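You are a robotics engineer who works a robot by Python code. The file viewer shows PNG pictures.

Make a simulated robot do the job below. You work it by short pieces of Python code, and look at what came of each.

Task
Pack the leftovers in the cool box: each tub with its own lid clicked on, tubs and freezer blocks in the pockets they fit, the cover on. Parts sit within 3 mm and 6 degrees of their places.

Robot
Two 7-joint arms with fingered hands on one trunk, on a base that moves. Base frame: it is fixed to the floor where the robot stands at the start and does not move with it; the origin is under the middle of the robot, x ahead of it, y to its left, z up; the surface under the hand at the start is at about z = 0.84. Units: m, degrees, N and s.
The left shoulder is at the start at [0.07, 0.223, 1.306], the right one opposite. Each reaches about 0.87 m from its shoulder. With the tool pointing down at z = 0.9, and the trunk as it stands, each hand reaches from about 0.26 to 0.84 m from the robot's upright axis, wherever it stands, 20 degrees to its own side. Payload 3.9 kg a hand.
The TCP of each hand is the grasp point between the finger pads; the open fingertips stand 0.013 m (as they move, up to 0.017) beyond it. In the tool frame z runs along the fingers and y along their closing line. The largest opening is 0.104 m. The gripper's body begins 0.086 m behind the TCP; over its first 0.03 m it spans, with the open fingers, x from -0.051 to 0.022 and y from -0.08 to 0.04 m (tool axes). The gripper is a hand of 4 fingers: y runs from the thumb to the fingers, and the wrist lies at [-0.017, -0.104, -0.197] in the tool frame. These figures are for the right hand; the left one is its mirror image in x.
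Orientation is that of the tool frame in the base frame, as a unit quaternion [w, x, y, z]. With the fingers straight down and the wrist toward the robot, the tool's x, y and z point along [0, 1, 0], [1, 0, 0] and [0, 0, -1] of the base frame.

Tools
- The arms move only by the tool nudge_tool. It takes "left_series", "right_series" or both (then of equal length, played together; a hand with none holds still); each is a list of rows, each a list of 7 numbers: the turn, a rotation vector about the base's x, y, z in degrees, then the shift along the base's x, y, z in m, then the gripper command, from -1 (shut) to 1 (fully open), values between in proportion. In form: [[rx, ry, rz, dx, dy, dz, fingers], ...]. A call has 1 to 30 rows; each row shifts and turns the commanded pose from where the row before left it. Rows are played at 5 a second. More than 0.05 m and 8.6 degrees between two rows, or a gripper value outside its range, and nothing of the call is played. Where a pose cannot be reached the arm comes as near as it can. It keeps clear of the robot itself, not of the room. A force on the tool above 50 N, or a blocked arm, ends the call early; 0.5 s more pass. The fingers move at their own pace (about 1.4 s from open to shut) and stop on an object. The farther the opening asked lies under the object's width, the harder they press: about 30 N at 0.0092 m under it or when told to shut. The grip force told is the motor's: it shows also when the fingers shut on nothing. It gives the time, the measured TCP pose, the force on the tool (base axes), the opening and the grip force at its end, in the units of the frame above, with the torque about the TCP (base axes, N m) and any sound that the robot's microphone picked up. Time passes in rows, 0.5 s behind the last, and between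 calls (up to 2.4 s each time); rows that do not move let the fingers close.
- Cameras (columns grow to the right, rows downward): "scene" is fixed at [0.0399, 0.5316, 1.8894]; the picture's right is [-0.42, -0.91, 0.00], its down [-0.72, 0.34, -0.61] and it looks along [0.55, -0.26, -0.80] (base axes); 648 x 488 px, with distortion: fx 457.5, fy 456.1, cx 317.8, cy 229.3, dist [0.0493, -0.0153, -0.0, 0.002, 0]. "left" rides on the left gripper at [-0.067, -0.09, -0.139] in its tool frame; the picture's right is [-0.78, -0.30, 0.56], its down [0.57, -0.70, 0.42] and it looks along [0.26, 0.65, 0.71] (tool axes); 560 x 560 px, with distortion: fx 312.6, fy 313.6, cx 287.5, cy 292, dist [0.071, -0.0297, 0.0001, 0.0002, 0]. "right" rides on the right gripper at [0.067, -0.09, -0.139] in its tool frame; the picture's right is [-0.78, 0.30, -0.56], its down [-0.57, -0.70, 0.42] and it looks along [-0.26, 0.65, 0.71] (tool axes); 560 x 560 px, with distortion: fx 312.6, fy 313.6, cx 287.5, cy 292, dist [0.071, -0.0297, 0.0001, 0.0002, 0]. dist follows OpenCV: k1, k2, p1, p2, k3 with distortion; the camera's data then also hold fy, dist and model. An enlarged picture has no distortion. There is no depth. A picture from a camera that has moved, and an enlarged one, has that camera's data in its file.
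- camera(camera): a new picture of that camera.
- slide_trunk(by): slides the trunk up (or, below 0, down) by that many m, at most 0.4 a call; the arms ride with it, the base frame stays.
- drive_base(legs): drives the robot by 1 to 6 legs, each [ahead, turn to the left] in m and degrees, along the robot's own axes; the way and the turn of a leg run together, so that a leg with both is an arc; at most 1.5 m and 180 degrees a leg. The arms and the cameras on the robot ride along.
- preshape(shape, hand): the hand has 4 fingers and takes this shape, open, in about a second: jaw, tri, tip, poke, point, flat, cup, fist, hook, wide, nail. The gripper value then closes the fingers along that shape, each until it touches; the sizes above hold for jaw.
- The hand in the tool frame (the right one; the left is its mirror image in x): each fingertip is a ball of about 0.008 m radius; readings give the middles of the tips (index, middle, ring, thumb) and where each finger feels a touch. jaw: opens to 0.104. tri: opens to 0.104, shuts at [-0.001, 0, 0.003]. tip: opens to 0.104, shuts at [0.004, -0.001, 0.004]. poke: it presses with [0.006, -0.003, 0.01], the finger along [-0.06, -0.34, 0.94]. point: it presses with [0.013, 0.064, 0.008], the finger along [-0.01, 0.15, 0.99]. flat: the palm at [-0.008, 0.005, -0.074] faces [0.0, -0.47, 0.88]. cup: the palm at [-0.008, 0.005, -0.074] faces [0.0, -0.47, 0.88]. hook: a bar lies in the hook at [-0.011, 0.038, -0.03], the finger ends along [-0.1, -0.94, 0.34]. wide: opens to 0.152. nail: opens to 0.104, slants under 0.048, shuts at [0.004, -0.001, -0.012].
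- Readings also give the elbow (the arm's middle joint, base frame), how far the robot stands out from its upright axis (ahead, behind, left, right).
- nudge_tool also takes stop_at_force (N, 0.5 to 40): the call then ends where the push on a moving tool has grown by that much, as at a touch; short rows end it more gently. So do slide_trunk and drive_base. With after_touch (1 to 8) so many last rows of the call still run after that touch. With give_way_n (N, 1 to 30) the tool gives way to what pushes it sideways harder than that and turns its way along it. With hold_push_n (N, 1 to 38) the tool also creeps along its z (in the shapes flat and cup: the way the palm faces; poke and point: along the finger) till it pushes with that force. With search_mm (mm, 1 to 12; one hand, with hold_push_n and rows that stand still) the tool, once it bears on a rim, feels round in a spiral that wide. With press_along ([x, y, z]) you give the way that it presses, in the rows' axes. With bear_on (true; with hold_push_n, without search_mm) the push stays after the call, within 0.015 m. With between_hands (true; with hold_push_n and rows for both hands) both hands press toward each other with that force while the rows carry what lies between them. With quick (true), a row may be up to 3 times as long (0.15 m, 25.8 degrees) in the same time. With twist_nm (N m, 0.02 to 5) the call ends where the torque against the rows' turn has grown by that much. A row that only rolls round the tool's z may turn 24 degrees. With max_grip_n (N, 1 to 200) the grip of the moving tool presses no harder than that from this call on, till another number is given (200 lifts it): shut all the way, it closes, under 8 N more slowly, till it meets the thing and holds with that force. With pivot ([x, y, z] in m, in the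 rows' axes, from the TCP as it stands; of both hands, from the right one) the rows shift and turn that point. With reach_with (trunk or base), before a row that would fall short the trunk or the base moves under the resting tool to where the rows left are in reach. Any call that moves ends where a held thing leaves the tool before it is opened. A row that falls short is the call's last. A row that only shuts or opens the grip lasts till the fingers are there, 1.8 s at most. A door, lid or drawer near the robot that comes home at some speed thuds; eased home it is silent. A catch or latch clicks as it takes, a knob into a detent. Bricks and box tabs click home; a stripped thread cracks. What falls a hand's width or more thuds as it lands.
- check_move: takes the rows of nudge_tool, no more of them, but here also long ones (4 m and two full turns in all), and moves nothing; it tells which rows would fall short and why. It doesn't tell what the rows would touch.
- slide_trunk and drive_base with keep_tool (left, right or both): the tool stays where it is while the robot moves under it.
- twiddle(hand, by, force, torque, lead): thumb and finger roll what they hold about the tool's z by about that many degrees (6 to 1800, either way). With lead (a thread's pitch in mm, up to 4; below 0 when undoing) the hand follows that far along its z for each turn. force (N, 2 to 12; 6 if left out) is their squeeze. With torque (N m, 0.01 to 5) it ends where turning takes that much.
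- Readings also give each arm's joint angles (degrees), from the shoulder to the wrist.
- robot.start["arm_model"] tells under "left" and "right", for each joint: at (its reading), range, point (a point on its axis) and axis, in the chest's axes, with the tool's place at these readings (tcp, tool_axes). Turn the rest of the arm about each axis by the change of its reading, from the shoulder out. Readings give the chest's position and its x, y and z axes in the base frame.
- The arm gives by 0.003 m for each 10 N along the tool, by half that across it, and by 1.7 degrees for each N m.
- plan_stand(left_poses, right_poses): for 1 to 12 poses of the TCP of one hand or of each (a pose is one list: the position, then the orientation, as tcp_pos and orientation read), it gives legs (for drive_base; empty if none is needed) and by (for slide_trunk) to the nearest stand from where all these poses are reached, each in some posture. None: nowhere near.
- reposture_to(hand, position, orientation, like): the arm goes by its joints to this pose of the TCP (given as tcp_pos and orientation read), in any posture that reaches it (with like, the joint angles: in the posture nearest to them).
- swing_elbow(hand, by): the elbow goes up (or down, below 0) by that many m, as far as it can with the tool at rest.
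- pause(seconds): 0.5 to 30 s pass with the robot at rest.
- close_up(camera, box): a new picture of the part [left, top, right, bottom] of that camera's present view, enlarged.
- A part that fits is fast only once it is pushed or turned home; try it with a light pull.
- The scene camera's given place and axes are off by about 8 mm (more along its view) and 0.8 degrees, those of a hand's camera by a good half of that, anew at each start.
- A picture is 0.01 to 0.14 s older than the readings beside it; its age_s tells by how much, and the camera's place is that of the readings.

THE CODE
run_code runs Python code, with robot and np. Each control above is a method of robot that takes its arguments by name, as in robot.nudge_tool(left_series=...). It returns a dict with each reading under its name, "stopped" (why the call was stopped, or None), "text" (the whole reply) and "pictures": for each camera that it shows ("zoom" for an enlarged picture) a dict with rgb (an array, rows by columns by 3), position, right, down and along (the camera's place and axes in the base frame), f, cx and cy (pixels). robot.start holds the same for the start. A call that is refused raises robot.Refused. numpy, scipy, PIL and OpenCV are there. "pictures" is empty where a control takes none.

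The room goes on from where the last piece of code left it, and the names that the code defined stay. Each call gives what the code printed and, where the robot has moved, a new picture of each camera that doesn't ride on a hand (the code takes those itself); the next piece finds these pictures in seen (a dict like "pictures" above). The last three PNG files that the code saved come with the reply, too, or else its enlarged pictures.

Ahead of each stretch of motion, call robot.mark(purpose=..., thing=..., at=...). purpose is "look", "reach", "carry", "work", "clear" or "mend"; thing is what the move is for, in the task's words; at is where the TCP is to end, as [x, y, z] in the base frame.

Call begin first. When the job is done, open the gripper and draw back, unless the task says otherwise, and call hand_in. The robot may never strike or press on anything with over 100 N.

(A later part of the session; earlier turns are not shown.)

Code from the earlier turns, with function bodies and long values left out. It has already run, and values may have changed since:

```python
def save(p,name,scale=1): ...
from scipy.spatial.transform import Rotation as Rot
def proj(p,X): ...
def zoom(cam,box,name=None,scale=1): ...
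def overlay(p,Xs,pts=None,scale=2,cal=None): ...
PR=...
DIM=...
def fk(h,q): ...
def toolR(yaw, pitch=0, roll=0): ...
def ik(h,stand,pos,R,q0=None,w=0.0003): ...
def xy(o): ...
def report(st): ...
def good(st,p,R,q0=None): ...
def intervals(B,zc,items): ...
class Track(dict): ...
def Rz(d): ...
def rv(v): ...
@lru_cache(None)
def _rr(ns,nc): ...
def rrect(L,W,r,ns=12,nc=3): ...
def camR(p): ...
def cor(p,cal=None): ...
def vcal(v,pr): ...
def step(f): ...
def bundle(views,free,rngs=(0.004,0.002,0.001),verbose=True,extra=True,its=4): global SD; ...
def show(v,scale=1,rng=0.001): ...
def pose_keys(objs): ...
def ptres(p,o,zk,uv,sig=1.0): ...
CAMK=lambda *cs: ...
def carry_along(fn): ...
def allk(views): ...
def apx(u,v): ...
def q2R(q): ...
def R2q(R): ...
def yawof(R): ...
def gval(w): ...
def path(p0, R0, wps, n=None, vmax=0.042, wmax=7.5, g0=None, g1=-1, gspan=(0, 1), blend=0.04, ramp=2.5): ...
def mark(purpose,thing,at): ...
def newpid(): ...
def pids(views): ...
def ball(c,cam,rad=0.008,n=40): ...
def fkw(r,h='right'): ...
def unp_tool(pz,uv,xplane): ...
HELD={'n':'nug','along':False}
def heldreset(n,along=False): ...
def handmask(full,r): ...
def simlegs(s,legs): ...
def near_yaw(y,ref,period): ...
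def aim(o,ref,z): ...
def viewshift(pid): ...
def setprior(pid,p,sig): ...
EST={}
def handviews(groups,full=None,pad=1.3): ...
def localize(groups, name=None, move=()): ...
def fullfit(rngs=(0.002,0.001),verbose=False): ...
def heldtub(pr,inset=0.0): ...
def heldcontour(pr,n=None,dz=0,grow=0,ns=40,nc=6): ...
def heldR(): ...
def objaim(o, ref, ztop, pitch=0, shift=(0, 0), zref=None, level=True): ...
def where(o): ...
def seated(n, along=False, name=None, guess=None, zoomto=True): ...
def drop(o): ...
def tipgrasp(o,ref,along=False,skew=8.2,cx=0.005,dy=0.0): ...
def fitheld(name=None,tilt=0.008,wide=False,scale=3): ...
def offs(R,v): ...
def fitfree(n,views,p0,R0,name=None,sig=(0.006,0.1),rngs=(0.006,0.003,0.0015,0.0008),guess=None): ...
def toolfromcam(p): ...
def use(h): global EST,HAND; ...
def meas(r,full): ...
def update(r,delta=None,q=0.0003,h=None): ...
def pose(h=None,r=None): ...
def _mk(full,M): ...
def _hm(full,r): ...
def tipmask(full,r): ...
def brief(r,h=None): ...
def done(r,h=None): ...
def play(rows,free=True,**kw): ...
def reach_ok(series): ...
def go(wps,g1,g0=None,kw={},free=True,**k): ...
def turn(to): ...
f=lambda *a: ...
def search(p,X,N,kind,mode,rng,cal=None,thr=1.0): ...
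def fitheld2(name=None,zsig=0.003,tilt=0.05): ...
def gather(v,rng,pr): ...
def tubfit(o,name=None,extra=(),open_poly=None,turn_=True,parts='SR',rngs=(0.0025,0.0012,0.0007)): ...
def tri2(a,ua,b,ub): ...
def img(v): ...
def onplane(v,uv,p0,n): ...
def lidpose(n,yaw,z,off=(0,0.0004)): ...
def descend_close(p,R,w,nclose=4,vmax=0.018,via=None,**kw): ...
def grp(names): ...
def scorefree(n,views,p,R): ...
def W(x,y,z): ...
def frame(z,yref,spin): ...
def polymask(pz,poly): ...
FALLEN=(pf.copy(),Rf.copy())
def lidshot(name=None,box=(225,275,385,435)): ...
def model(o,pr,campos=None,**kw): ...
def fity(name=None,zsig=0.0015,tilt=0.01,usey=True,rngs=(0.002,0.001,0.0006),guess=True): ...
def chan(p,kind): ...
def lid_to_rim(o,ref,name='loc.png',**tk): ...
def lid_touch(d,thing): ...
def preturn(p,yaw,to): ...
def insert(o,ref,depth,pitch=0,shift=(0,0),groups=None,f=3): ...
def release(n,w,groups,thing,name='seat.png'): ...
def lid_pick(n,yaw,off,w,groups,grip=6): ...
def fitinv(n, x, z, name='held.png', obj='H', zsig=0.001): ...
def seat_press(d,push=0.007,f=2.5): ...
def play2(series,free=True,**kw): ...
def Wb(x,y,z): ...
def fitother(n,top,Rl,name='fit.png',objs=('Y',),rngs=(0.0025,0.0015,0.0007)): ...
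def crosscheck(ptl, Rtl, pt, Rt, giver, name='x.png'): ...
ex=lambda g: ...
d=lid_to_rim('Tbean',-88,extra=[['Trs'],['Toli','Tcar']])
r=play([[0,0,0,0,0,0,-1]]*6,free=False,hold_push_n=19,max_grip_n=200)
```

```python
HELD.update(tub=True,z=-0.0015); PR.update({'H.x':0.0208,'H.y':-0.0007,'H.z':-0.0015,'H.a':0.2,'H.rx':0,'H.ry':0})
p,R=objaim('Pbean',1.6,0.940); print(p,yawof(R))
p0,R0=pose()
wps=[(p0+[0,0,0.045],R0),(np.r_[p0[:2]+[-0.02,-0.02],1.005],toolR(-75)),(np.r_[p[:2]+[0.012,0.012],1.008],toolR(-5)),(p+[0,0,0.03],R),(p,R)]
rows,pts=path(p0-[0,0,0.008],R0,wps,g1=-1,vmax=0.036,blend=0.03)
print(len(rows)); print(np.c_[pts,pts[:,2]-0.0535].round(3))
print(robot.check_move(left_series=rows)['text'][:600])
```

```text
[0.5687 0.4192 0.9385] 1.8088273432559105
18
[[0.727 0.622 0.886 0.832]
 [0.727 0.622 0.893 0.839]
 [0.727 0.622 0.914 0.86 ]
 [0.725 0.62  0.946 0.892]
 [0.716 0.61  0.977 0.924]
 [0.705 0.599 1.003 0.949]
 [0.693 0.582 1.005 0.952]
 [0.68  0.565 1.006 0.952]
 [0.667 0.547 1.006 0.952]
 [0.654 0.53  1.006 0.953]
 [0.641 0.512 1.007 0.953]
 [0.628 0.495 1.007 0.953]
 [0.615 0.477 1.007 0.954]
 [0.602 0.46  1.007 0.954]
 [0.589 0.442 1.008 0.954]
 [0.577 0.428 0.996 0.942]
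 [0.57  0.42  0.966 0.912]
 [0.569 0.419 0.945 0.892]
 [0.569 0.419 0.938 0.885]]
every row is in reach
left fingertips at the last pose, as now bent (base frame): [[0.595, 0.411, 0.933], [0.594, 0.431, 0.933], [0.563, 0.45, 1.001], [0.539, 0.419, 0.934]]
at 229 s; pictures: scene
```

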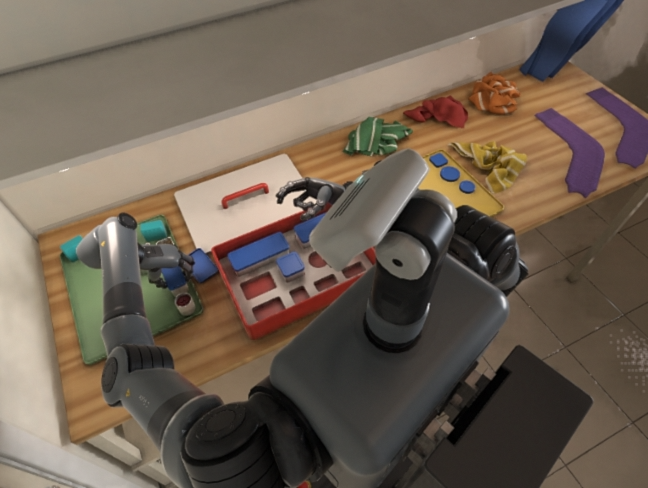

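```python
mark('carry','bean tub',objaim('Pbean',1.6,0.904)[0])
rows,pts=path(p0-[0,0,0.009],R0,wps,g1=-1,vmax=0.036,blend=0.03)
r=play(rows,free=False,max_grip_n=16)
fitheld('held.png',tilt=0.03,scale=2)
vs=localize([['Pcar'],['Poli'],['Pb1'],['Pb2','Prs']],'loc.png'); where('Pbean')
save(EST['full'],'l.png',2)
```

```text
t 233.2 stop=None left [0.5669 0.4158 0.9358] F [0.7, 0.0, -0.2] T [-0.04, 0.01, -0.02] open 0.038 grip 16.0 
  q [12.5, 15.5, -63.5, 117.1, -10.8, -84.3, 52.3] elbow [0.2192, 0.6574, 1.0292] base [0.1648, 0.3487, 19.1] chest z 1.3053
   left_touch : [[-0.0097, 0.0215, 0.0042], [0.0105, 0.0217, 0.0041], None, [0.0007, -0.024, 0.0023]]
   est [0.5683 0.4167 0.936 ] yaw 1.78 [-0.0004 -0.0107 -0.9999] tips [[-0.0086, 0.0271, 0.0045], [0.011, 0.0272, 0.0038], [0.03, -0.0034, -0.0649], [0.001, -0.0301, 0.0024]]
held (outline matched 116 mm): H.x=20.97(0.15) H.y=-2.23(0.31) H.z=-1.33(0.44) H.a=0.53(0.34) H.rx=0.53(0.31) H.ry=-2.79(0.15)
v51_ Pcar:47/0.07 Poli:132/0.13 Pb1:70/0.07 Prs:11/0.12
localized [0.5688 0.4172 0.9354] shift mm [ 0.52  0.43 -0.62] rot [ 0.01 -0.01  0.01] sd [0.25 0.24 0.26]
top [0.5659 0.4381 0.9365] bottom depth in pocket mm -21.5 axis offset at foam mm [-2.1 -6.4] yaw off -0.36 lean [-0.5 -3.4]
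at 233 s; pictures: scene, held.png, loc.png, l.png
```

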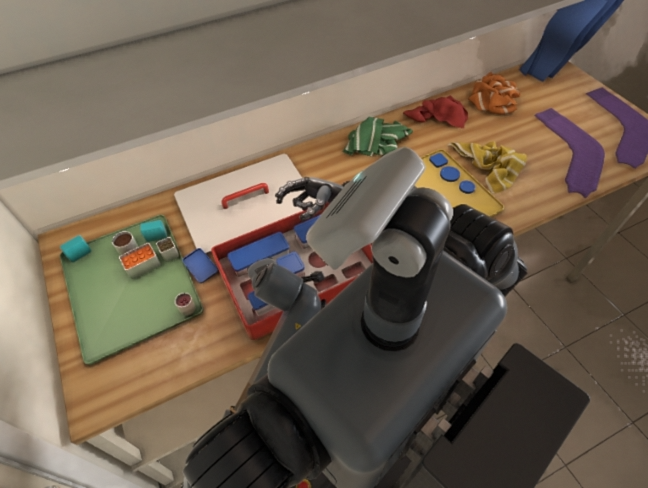

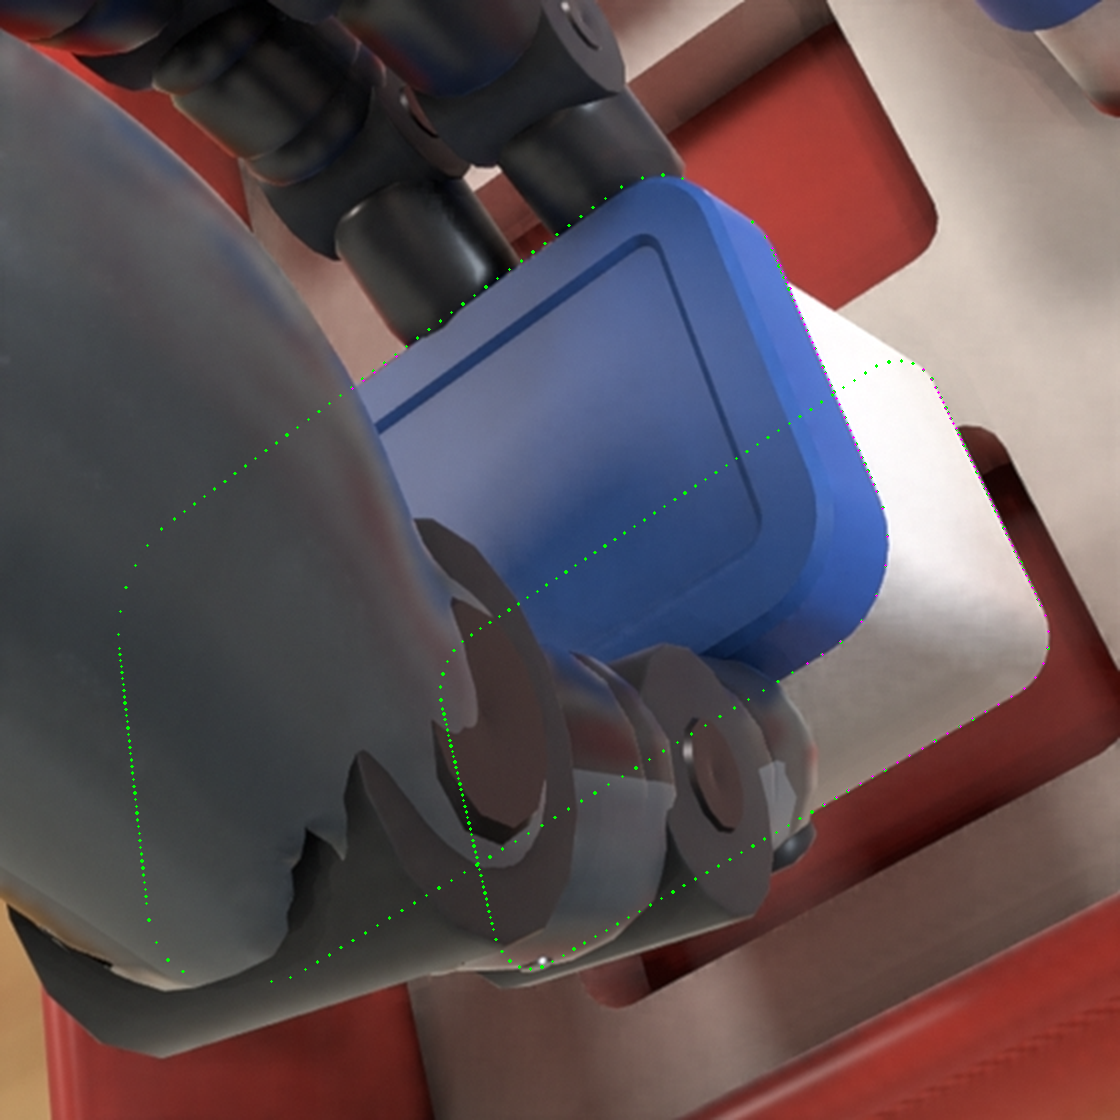

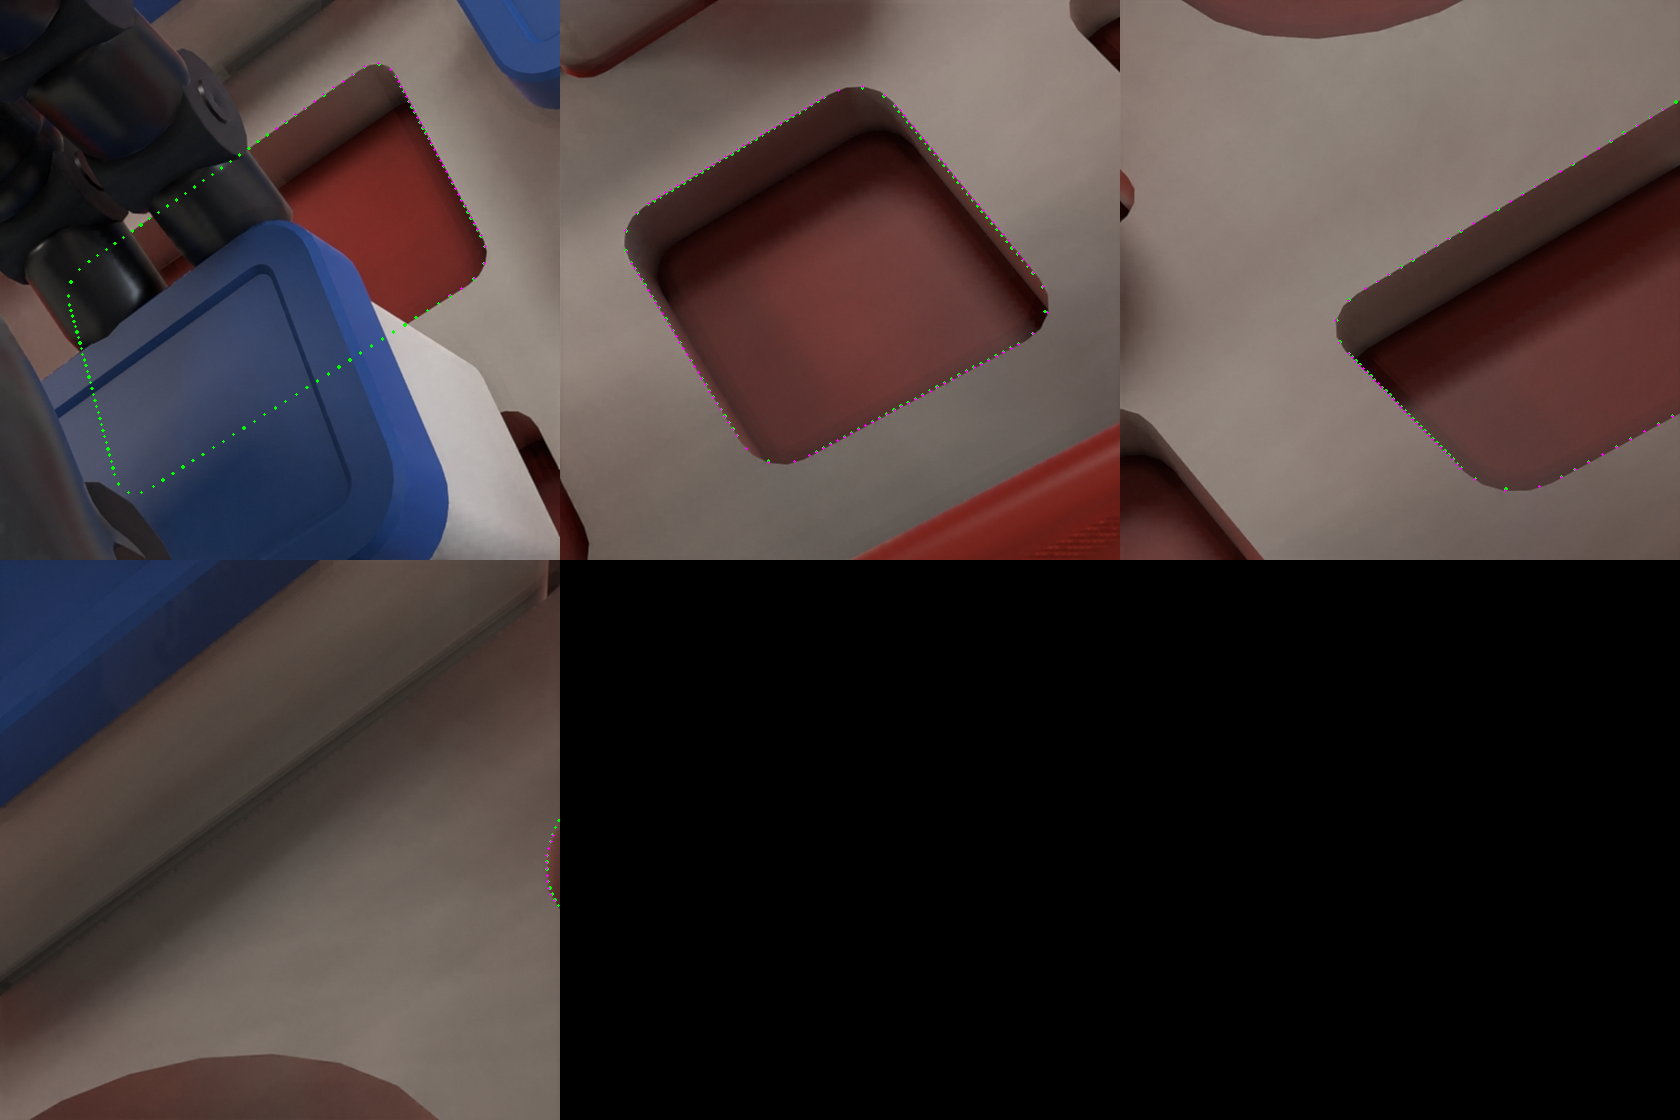

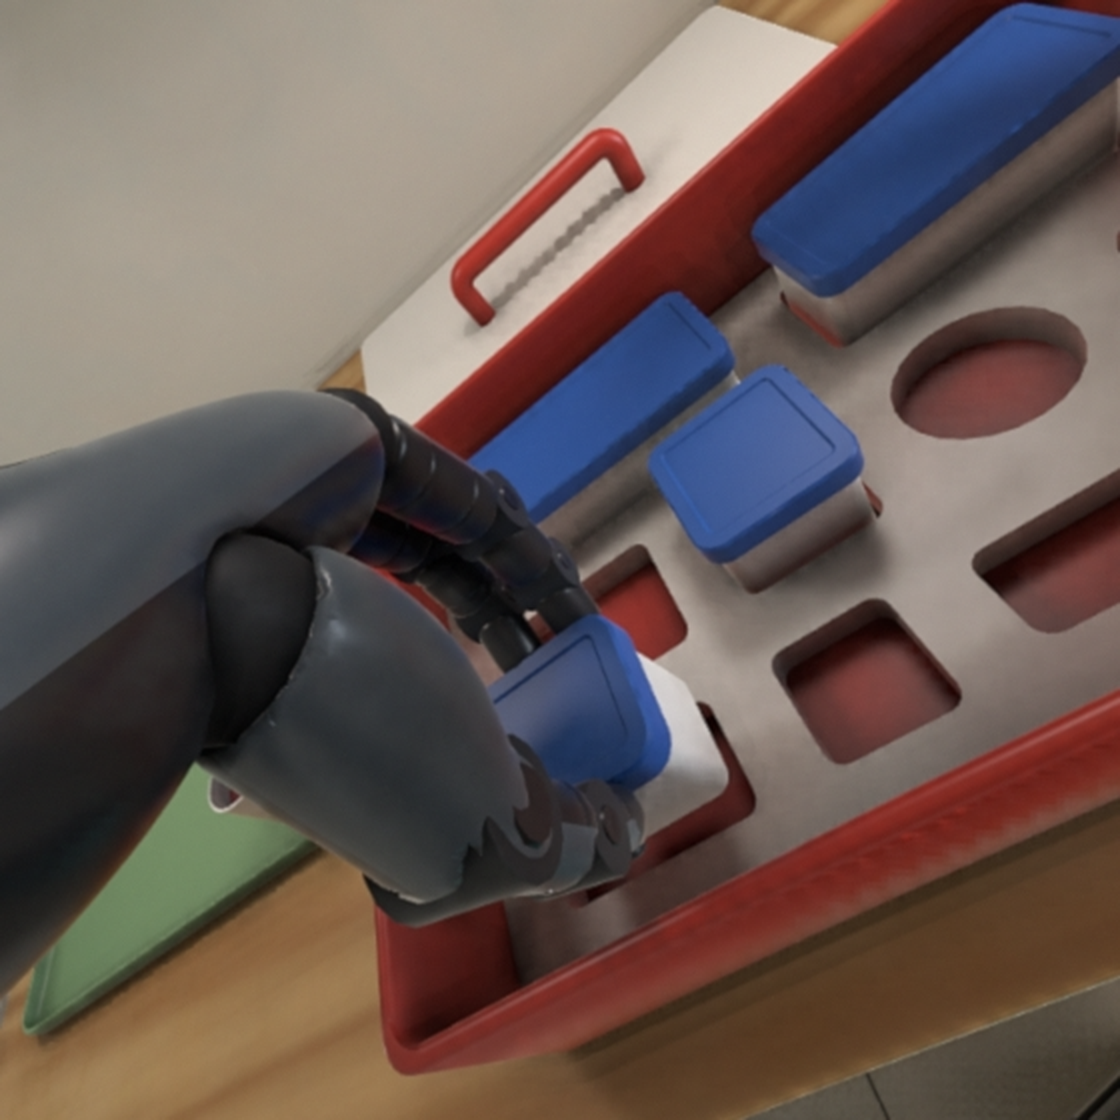

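```python
G=[['Pcar'],['Poli'],['Pb1'],['Prnd']]
r=insert('Pbean',1.6,0.010,groups=G)
save(EST['full'],'l.png',2)
```

```text
t 235.5 stop=stopped in row 8 (left hand): the force on the tool changed by as much as was asked; the commanded pose now lies on the row's line, as far along as the tool got left [0.5689 0.4216 0.909 ] F [-0.2, -2.5, 0.6] T [-0.05, -0.03, -0.04] open 0.0382 grip 16.1 
  q [12.4, 15.9, -65.4, 112.9, -13.7, -82.0, 53.3] elbow [0.2157, 0.6597, 1.0317] base [0.1647, 0.3487, 19.1] chest z 1.3053
   left_touch : [[-0.0091, 0.0214, 0.0049], [0.0107, 0.0221, 0.0038], None, [-0.0001, -0.0245, 0.0028]]
   est [0.5693 0.4216 0.9096] yaw 1.76 [ 0.0044  0.0458 -0.9989] tips [[-0.0086, 0.0271, 0.0045], [0.011, 0.0272, 0.0038], [0.03, -0.0034, -0.0649], [0.0008, -0.0298, 0.0025]]
held (outline matched 116 mm): H.x=20.64(0.15) H.y=-2.34(0.30) H.z=-1.36(0.45) H.a=0.41(0.33) H.rx=0.47(0.31) H.ry=-3.61(0.15)
v52_ Pcar:53/0.01 Poli:132/0.13 Pb1:58/0.08 Prnd:132/0.09
localized [0.5693 0.4216 0.9088] shift mm [ 0.01  0.04 -0.79] rot [-0.02 -0.01 -0.01] sd [0.21 0.2  0.19]
top [0.5663 0.4421 0.9111] bottom depth in pocket mm 4.0 axis offset at foam mm [-1.1  1.2] yaw off -0.26 lean [-0.1 -1. ]
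at 236 s; pictures: scene, held.png, l.png
```

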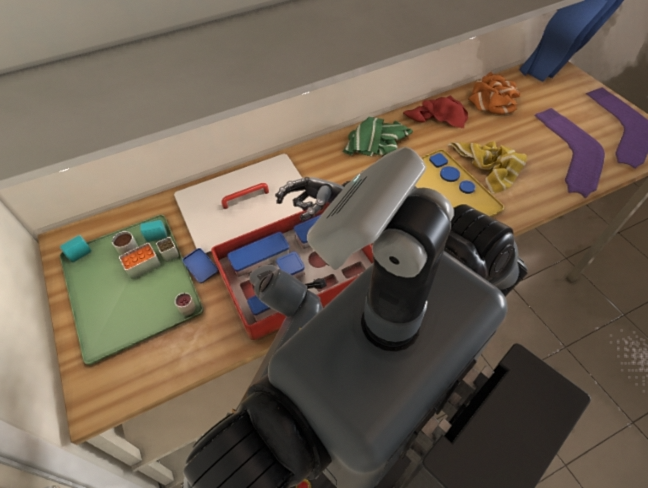

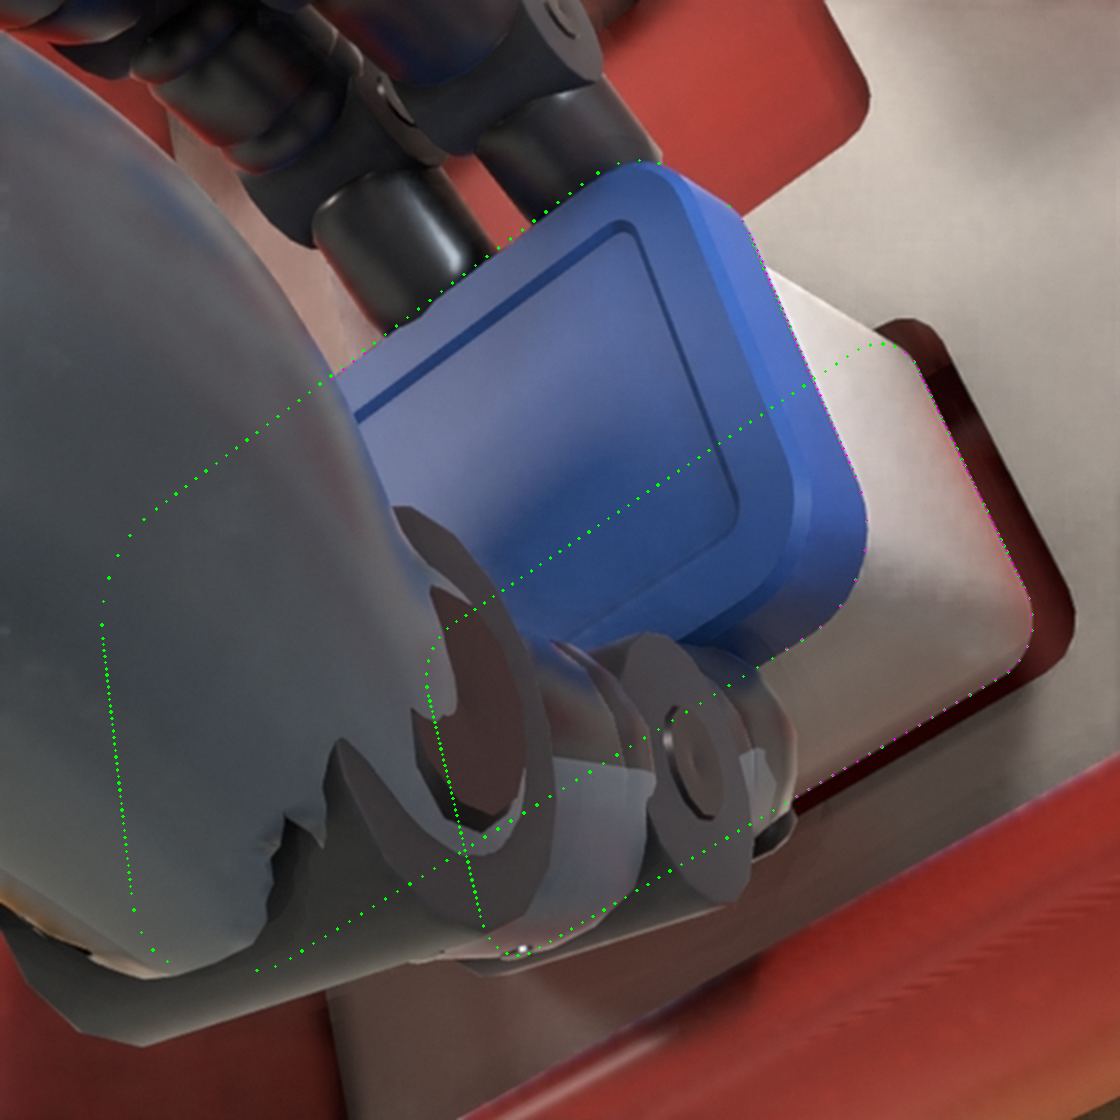

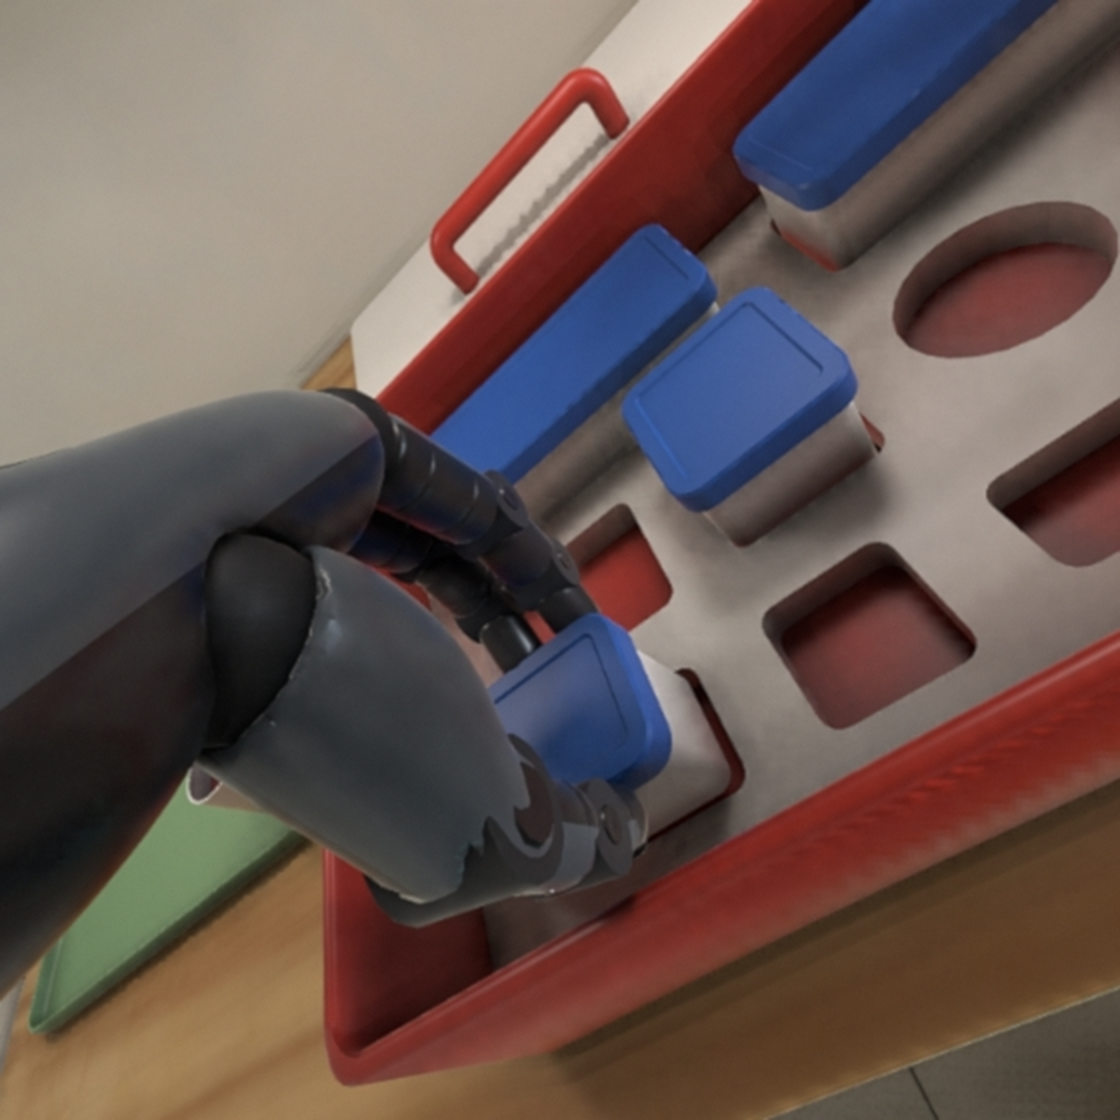

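```python
r=play([[0,0,0,0.0007,-0.002,-0.001,-1],[0,0,0,0,0,-0.003,-1],[0,0,0,0,0,-0.0025,-1],[0,0,0,0,0,-0.0015,-1]],free=False,stop_at_force=4)
fitheld('held.png',tilt=0.04,scale=2); localize(G); where('Pbean')
```

```text
t 236.6 stop=None left [0.5694 0.4183 0.9006] F [-0.5, 0.4, 1.0] T [-0.02, 0.02, 0.01] open 0.0383 grip 16.2 
  q [12.3, 15.5, -65.9, 111.3, -14.3, -80.9, 53.9] elbow [0.2135, 0.6546, 1.0261] base [0.1648, 0.3487, 19.1] chest z 1.3053
   left_touch : [[-0.0091, 0.0224, 0.0045], [0.0114, 0.0213, 0.0042], None, [0.0002, -0.0246, 0.0028]]
   est [0.5705 0.4187 0.901 ] yaw 1.71 [ 0.0027  0.0471 -0.9989] tips [[-0.0086, 0.0271, 0.0045], [0.011, 0.0272, 0.0038], [0.03, -0.0034, -0.0649], [0.0008, -0.0298, 0.0025]]
held (outline matched 108 mm): H.x=20.64(0.15) H.y=-2.47(0.31) H.z=-1.31(0.45) H.a=0.06(0.35) H.rx=-0.18(0.30) H.ry=-2.41(0.15)
v53_ Pcar:51/0.03 Poli:132/0.16 Pb1:59/0.10 Prnd:132/0.09
localized [0.5707 0.4194 0.9002] shift mm [ 0.19  0.65 -0.87] rot [0.02 0.02 0.05] sd [0.2  0.19 0.18]
top [0.5676 0.4398 0.9024] bottom depth in pocket mm 12.6 axis offset at foam mm [0.6 0.1] yaw off 0.04 lean [0.4 0.3]
at 237 s; pictures: scene, held.png
```

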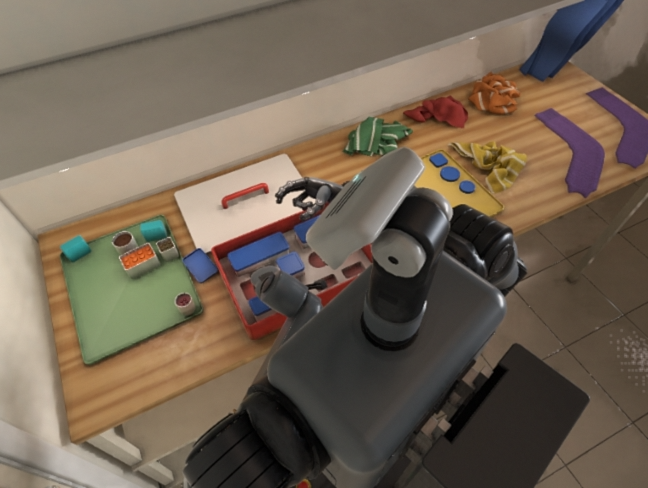

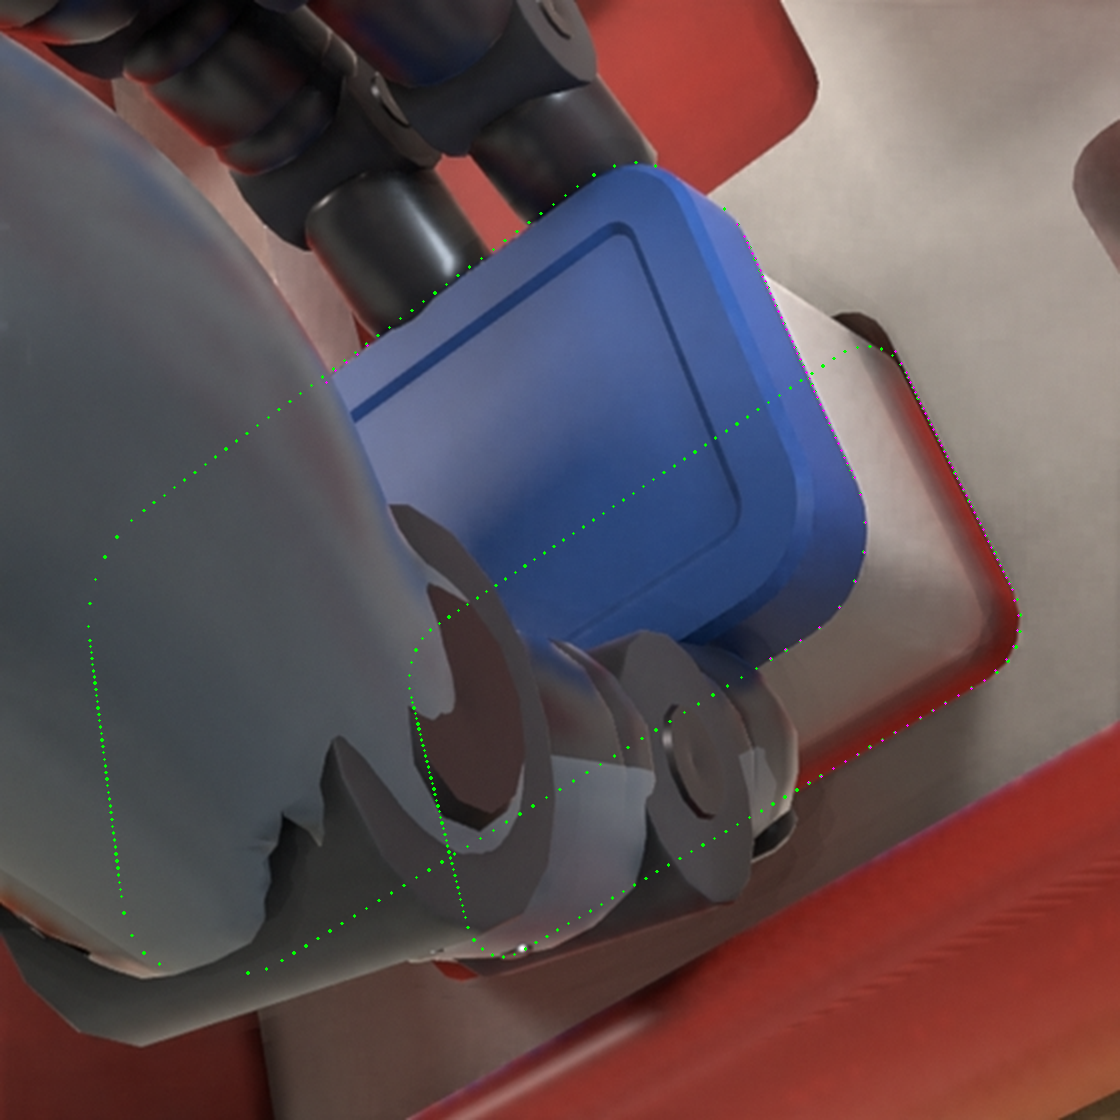

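```python
r=release('bean',0.051,G,'bean tub')
```

```text
t 238.3 stop=None left [0.5708 0.418  0.9011] F [1.0, -0.2, -0.9] T [-0.01, 0.04, 0.03] open 0.0496 grip 0.1 
  q [12.4, 15.5, -65.9, 111.3, -14.2, -81.0, 53.9] elbow [0.2168, 0.6568, 1.0279] base [0.1648, 0.3487, 19.1] chest z 1.3053
   left_mean force : [0.63, -0.08, -0.58]
   left_touch : [None, None, None, [-0.0012, -0.0507, -0.0173]]
   reading minus reckoning mm [ 0.8 -0.9  1.3]
   est [0.5709 0.4191 0.9005] yaw 1.68 [ 0.0024  0.0472 -0.9989] tips [[-0.0098, 0.0325, 0.0042], [0.0112, 0.0339, 0.0042], [0.0303, -0.0061, -0.0538], [-0.0004, -0.0329, 0.0034]]
v54_ Pcar:76/0.08 Poli:132/0.16 Pb1:59/0.11 Prnd:132/0.10
localized [0.5712 0.4191 0.9006] shift mm [ 0.31 -0.04  0.02] rot [0.01 0.02 0.03] sd [0.2  0.19 0.17]
left H:77/0.02
bean lid off its seat (x: left, y: far, z: down; mm, deg): x=-1.7(1.0) y=0.3(1.7) z=0.6(3.2) a=-0.5(1.1) rx=0.1(2.8) ry=-0.1(1.6)
at 238 s; pictures: scene, seat.png
```

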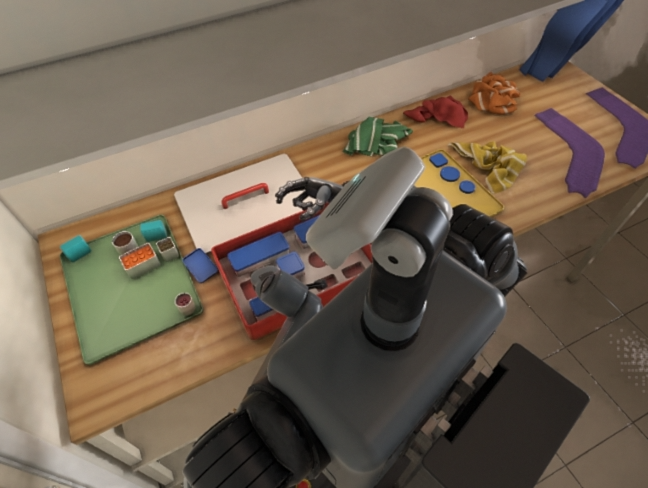

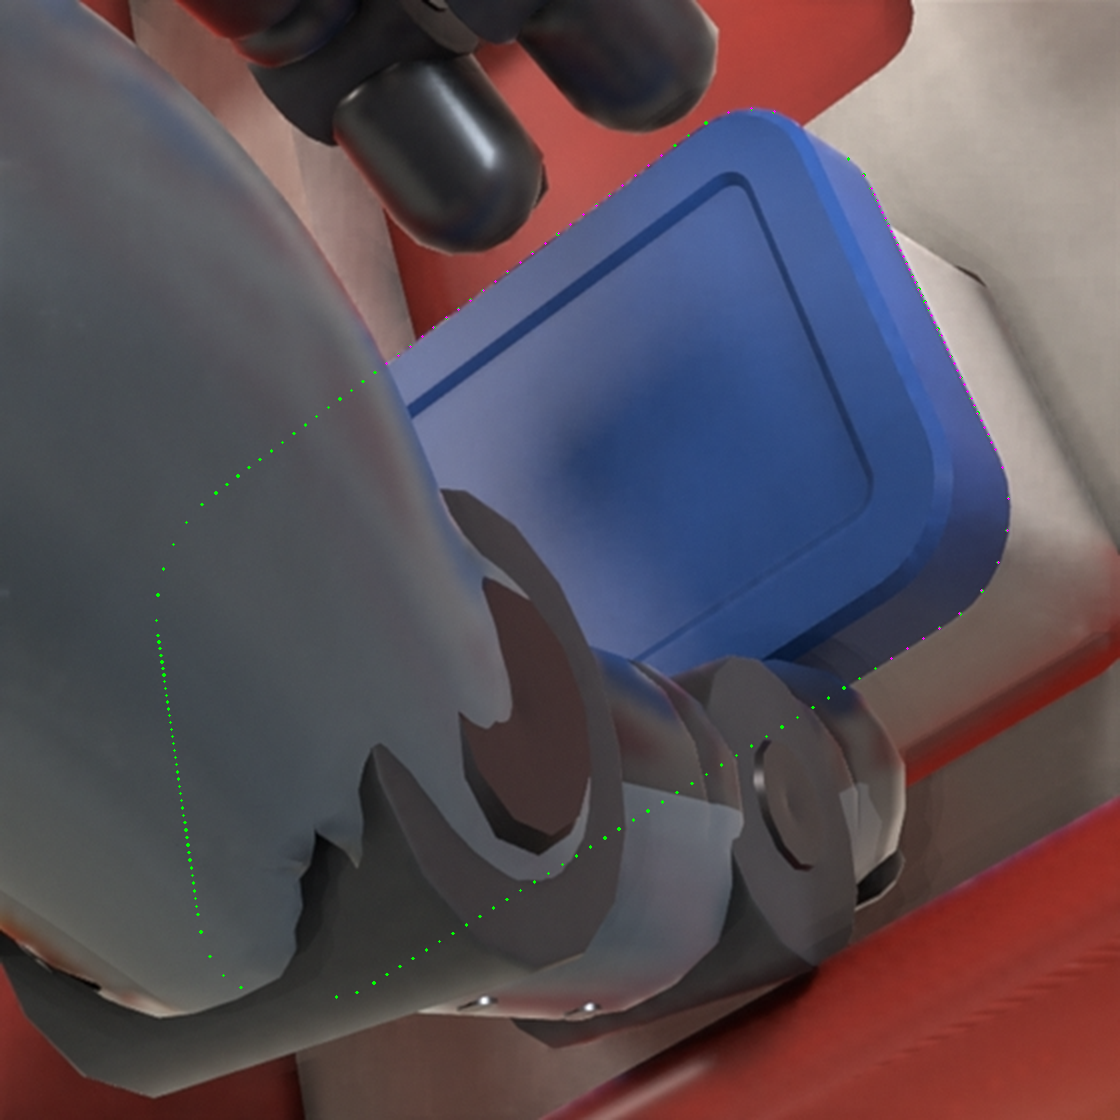

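```python
pf,Rf=FALLEN; print(pf,Rf.round(3))
z=zoom('scene',[150,225,258,306],'z.png',2)
```

```text
[0.7713 0.5561 0.8512] [[ 0.947 -0.261 -0.187]
 [ 0.268  0.963  0.01 ]
 [ 0.177 -0.06   0.982]]
at 238 s; pictures: z.png
```

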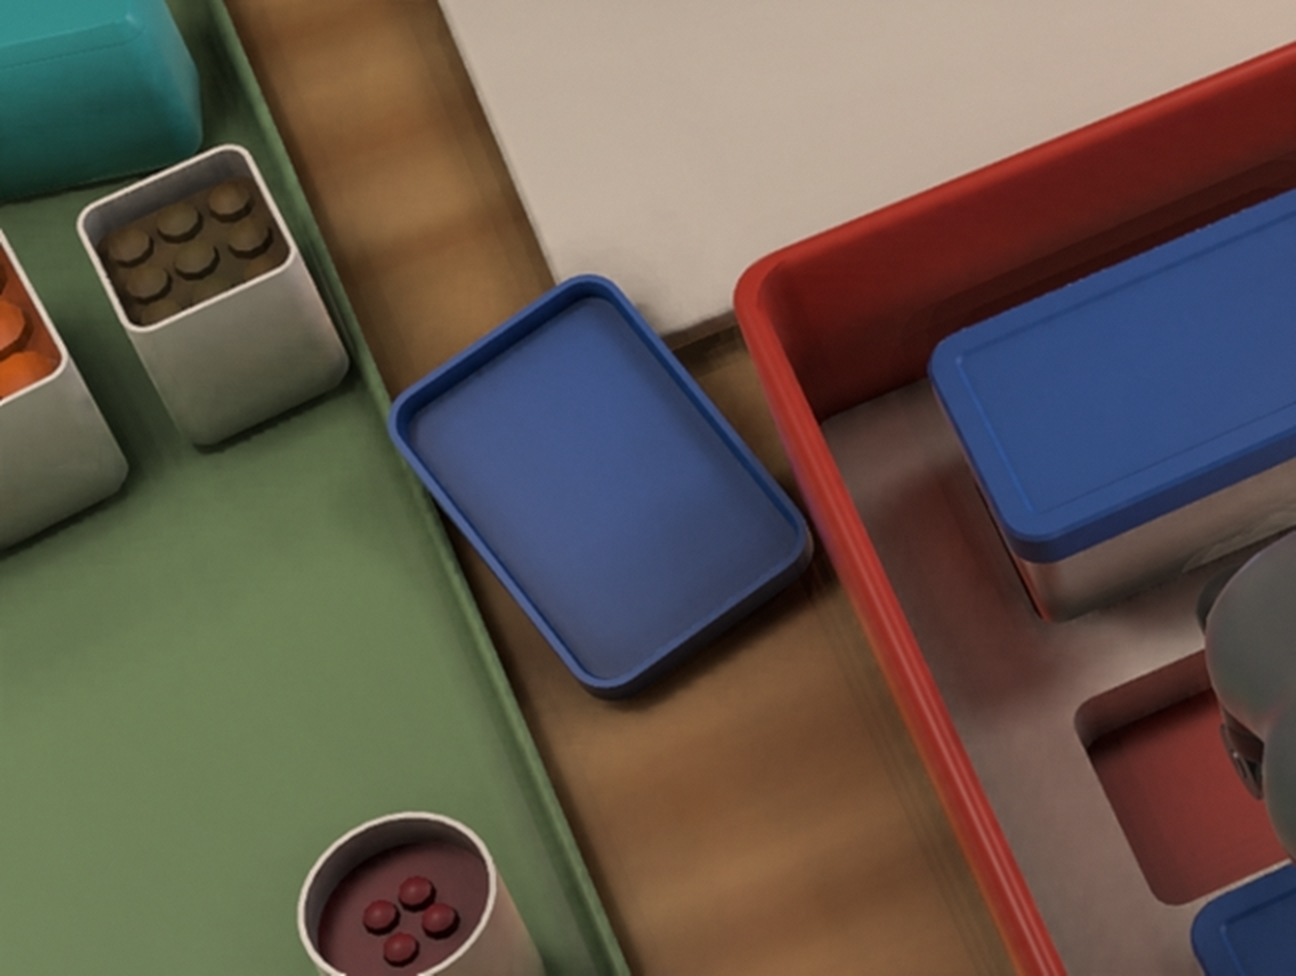

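```python
v=dict(p=z)
pts=[(228,40),(300,215),(375,385),(470,590),(540,760),(610,925)]
for u in pts: print(u,onplane(v,u,np.array([0,0,0.852]),np.array([0,0,1.])).round(4))
for u in [(440,0),(548,275),(665,335),(733,315)]: print('cover',u,onplane(v,u,np.array([0,0,0.8565]),np.array([0,0,1.])).round(4))
Ln,Wn=DIM['car']; L,Wd=PR[Ln]+0.006,PR[Wn]+0.006; print(L,Wd,PR['hl'])
X=np.array([pf+Rf@[sx*L/2*a,sy*Wd/2*b,PR['hl']] for sx in(1,-1) for sy in(1,-1) for a,b in [(1,t) for t in np.linspace(0,0.8,8)]+[(t,1) for t in np.linspace(0,0.85,10)]])
tips=[pf+Rf@[t,s*(Wd/2+0.008),PR['hl']-0.003] for t,s in ((0.02,1),(0.011,-1),(0.0315,-1))]
print(np.array(tips).round(4))
save(overlay(z,[X],proj(cor(z),np.array(tips)),2),'o.png')
```

```text
(228, 40) [[0.9331 0.599  0.852 ]]
(300, 215) [[0.8753 0.5969 0.852 ]]
(375, 385) [[0.8213 0.5939 0.852 ]]
(470, 590) [[0.7588 0.5896 0.852 ]]
(540, 760) [[0.7104 0.5879 0.852 ]]
(610, 925) [[0.6651 0.5859 0.852 ]]
cover (440, 0) [[0.9184 0.5502 0.8565]]
cover (548, 275) [[0.8298 0.5498 0.8565]]
cover (665, 335) [[0.8019 0.5306 0.8565]]
cover (733, 315) [[0.8004 0.515  0.8565]]
0.0882923591756729 0.05923052083715771 0.009692416394088835
[[0.7792 0.5978 0.859 ]
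 [0.7903 0.5229 0.8619]
 [0.8097 0.5284 0.8655]]
at 238 s; pictures: o.png
```

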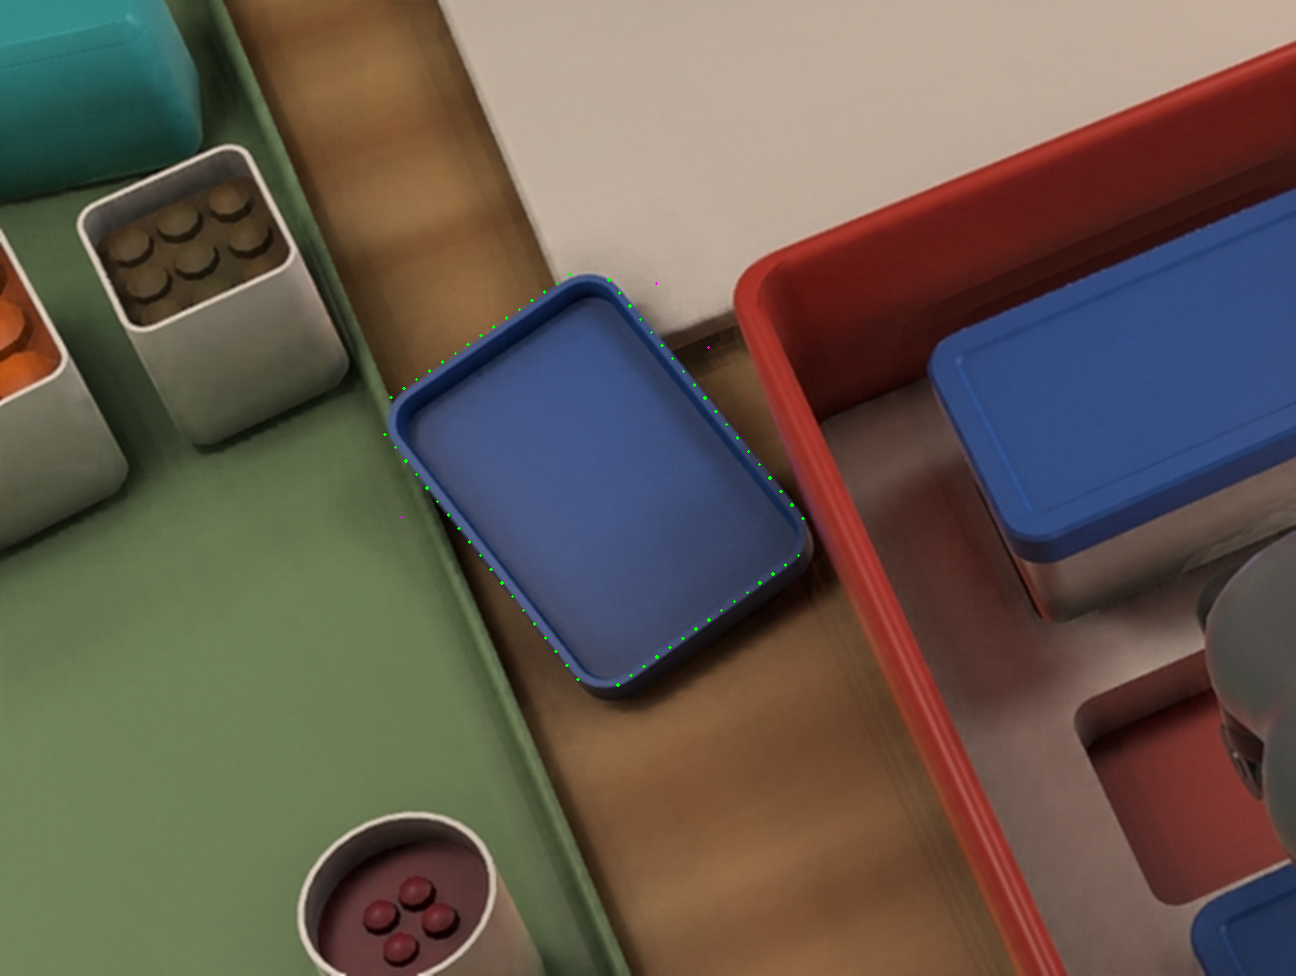

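```python
Rg=Rf@np.diag([1,-1,-1.]); pg=pf+Rf@[0.020,0,PR['hl']]
p0,R0=pose()
mark('clear','bean tub',p0+[0.003,0,0.05])
r=play([[0,0,0,0.001,0,0.004,gval(0.051)],[0,0,0,0.001,-0.0005,0.016,gval(0.051)],[0,0,0,0.002,-0.001,0.028,gval(0.051)]])
mark('mend','fallen lid of the carrot tub',pg)
ph=pg+Rf[:,2]*0.045; p0,R0=pose()
wps=[(p0+[0.02,0.015,0.025],toolR(-5)),(ph+[-0.01,-0.008,0.06],Rot.from_matrix(Rg).as_matrix()),(ph,Rg)]
r=go(wps,gval(0.068),g0=gval(0.051),vmax=0.04,blend=0.03)
save(EST['full'],'l.png',2)
```

```text
t 239.4 stop=None left [0.5741 0.4164 0.9479] F [-1.3, 0.9, 0.1] T [0.01, 0.02, -0.02] open 0.0508 grip 0.0 
  q [14.3, 13.0, -63.8, 116.1, -12.4, -88.2, 50.6] elbow [0.2333, 0.6481, 1.0274] base [0.1647, 0.3487, 19.1] chest z 1.3053
   reading minus reckoning mm [-1.  -1.  -0.8]
   est [0.5748 0.4171 0.9482] yaw 1.68 [ 0.004   0.0478 -0.9988] tips [[-0.0098, 0.0325, 0.0042], [0.0112, 0.0339, 0.0042], [0.0303, -0.0061, -0.0538], [-0.0001, -0.0331, 0.0033]]
t 242.8 stop=None left [0.78   0.5619 0.9094] F [-0.1, 0.2, 0.6] T [0.03, 0.01, -0.02] open 0.0694 grip 0.0 
  q [50.7, 20.8, -44.3, 63.2, 80.2, -61.0, -66.7] elbow [0.3843, 0.7082, 1.1503] base [0.1648, 0.3487, 19.1] chest z 1.3051
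   reading minus reckoning mm [-0.   0.1  1.2]
   est [0.78   0.5621 0.9094] yaw -74.21 [ 0.1893 -0.0083 -0.9819] tips [[-0.011, 0.0408, 0.0043], [0.0113, 0.0415, 0.0048], [0.0303, -0.0061, -0.0538], [-0.0006, -0.042, 0.0029]]
at 243 s; pictures: scene, l.png
```

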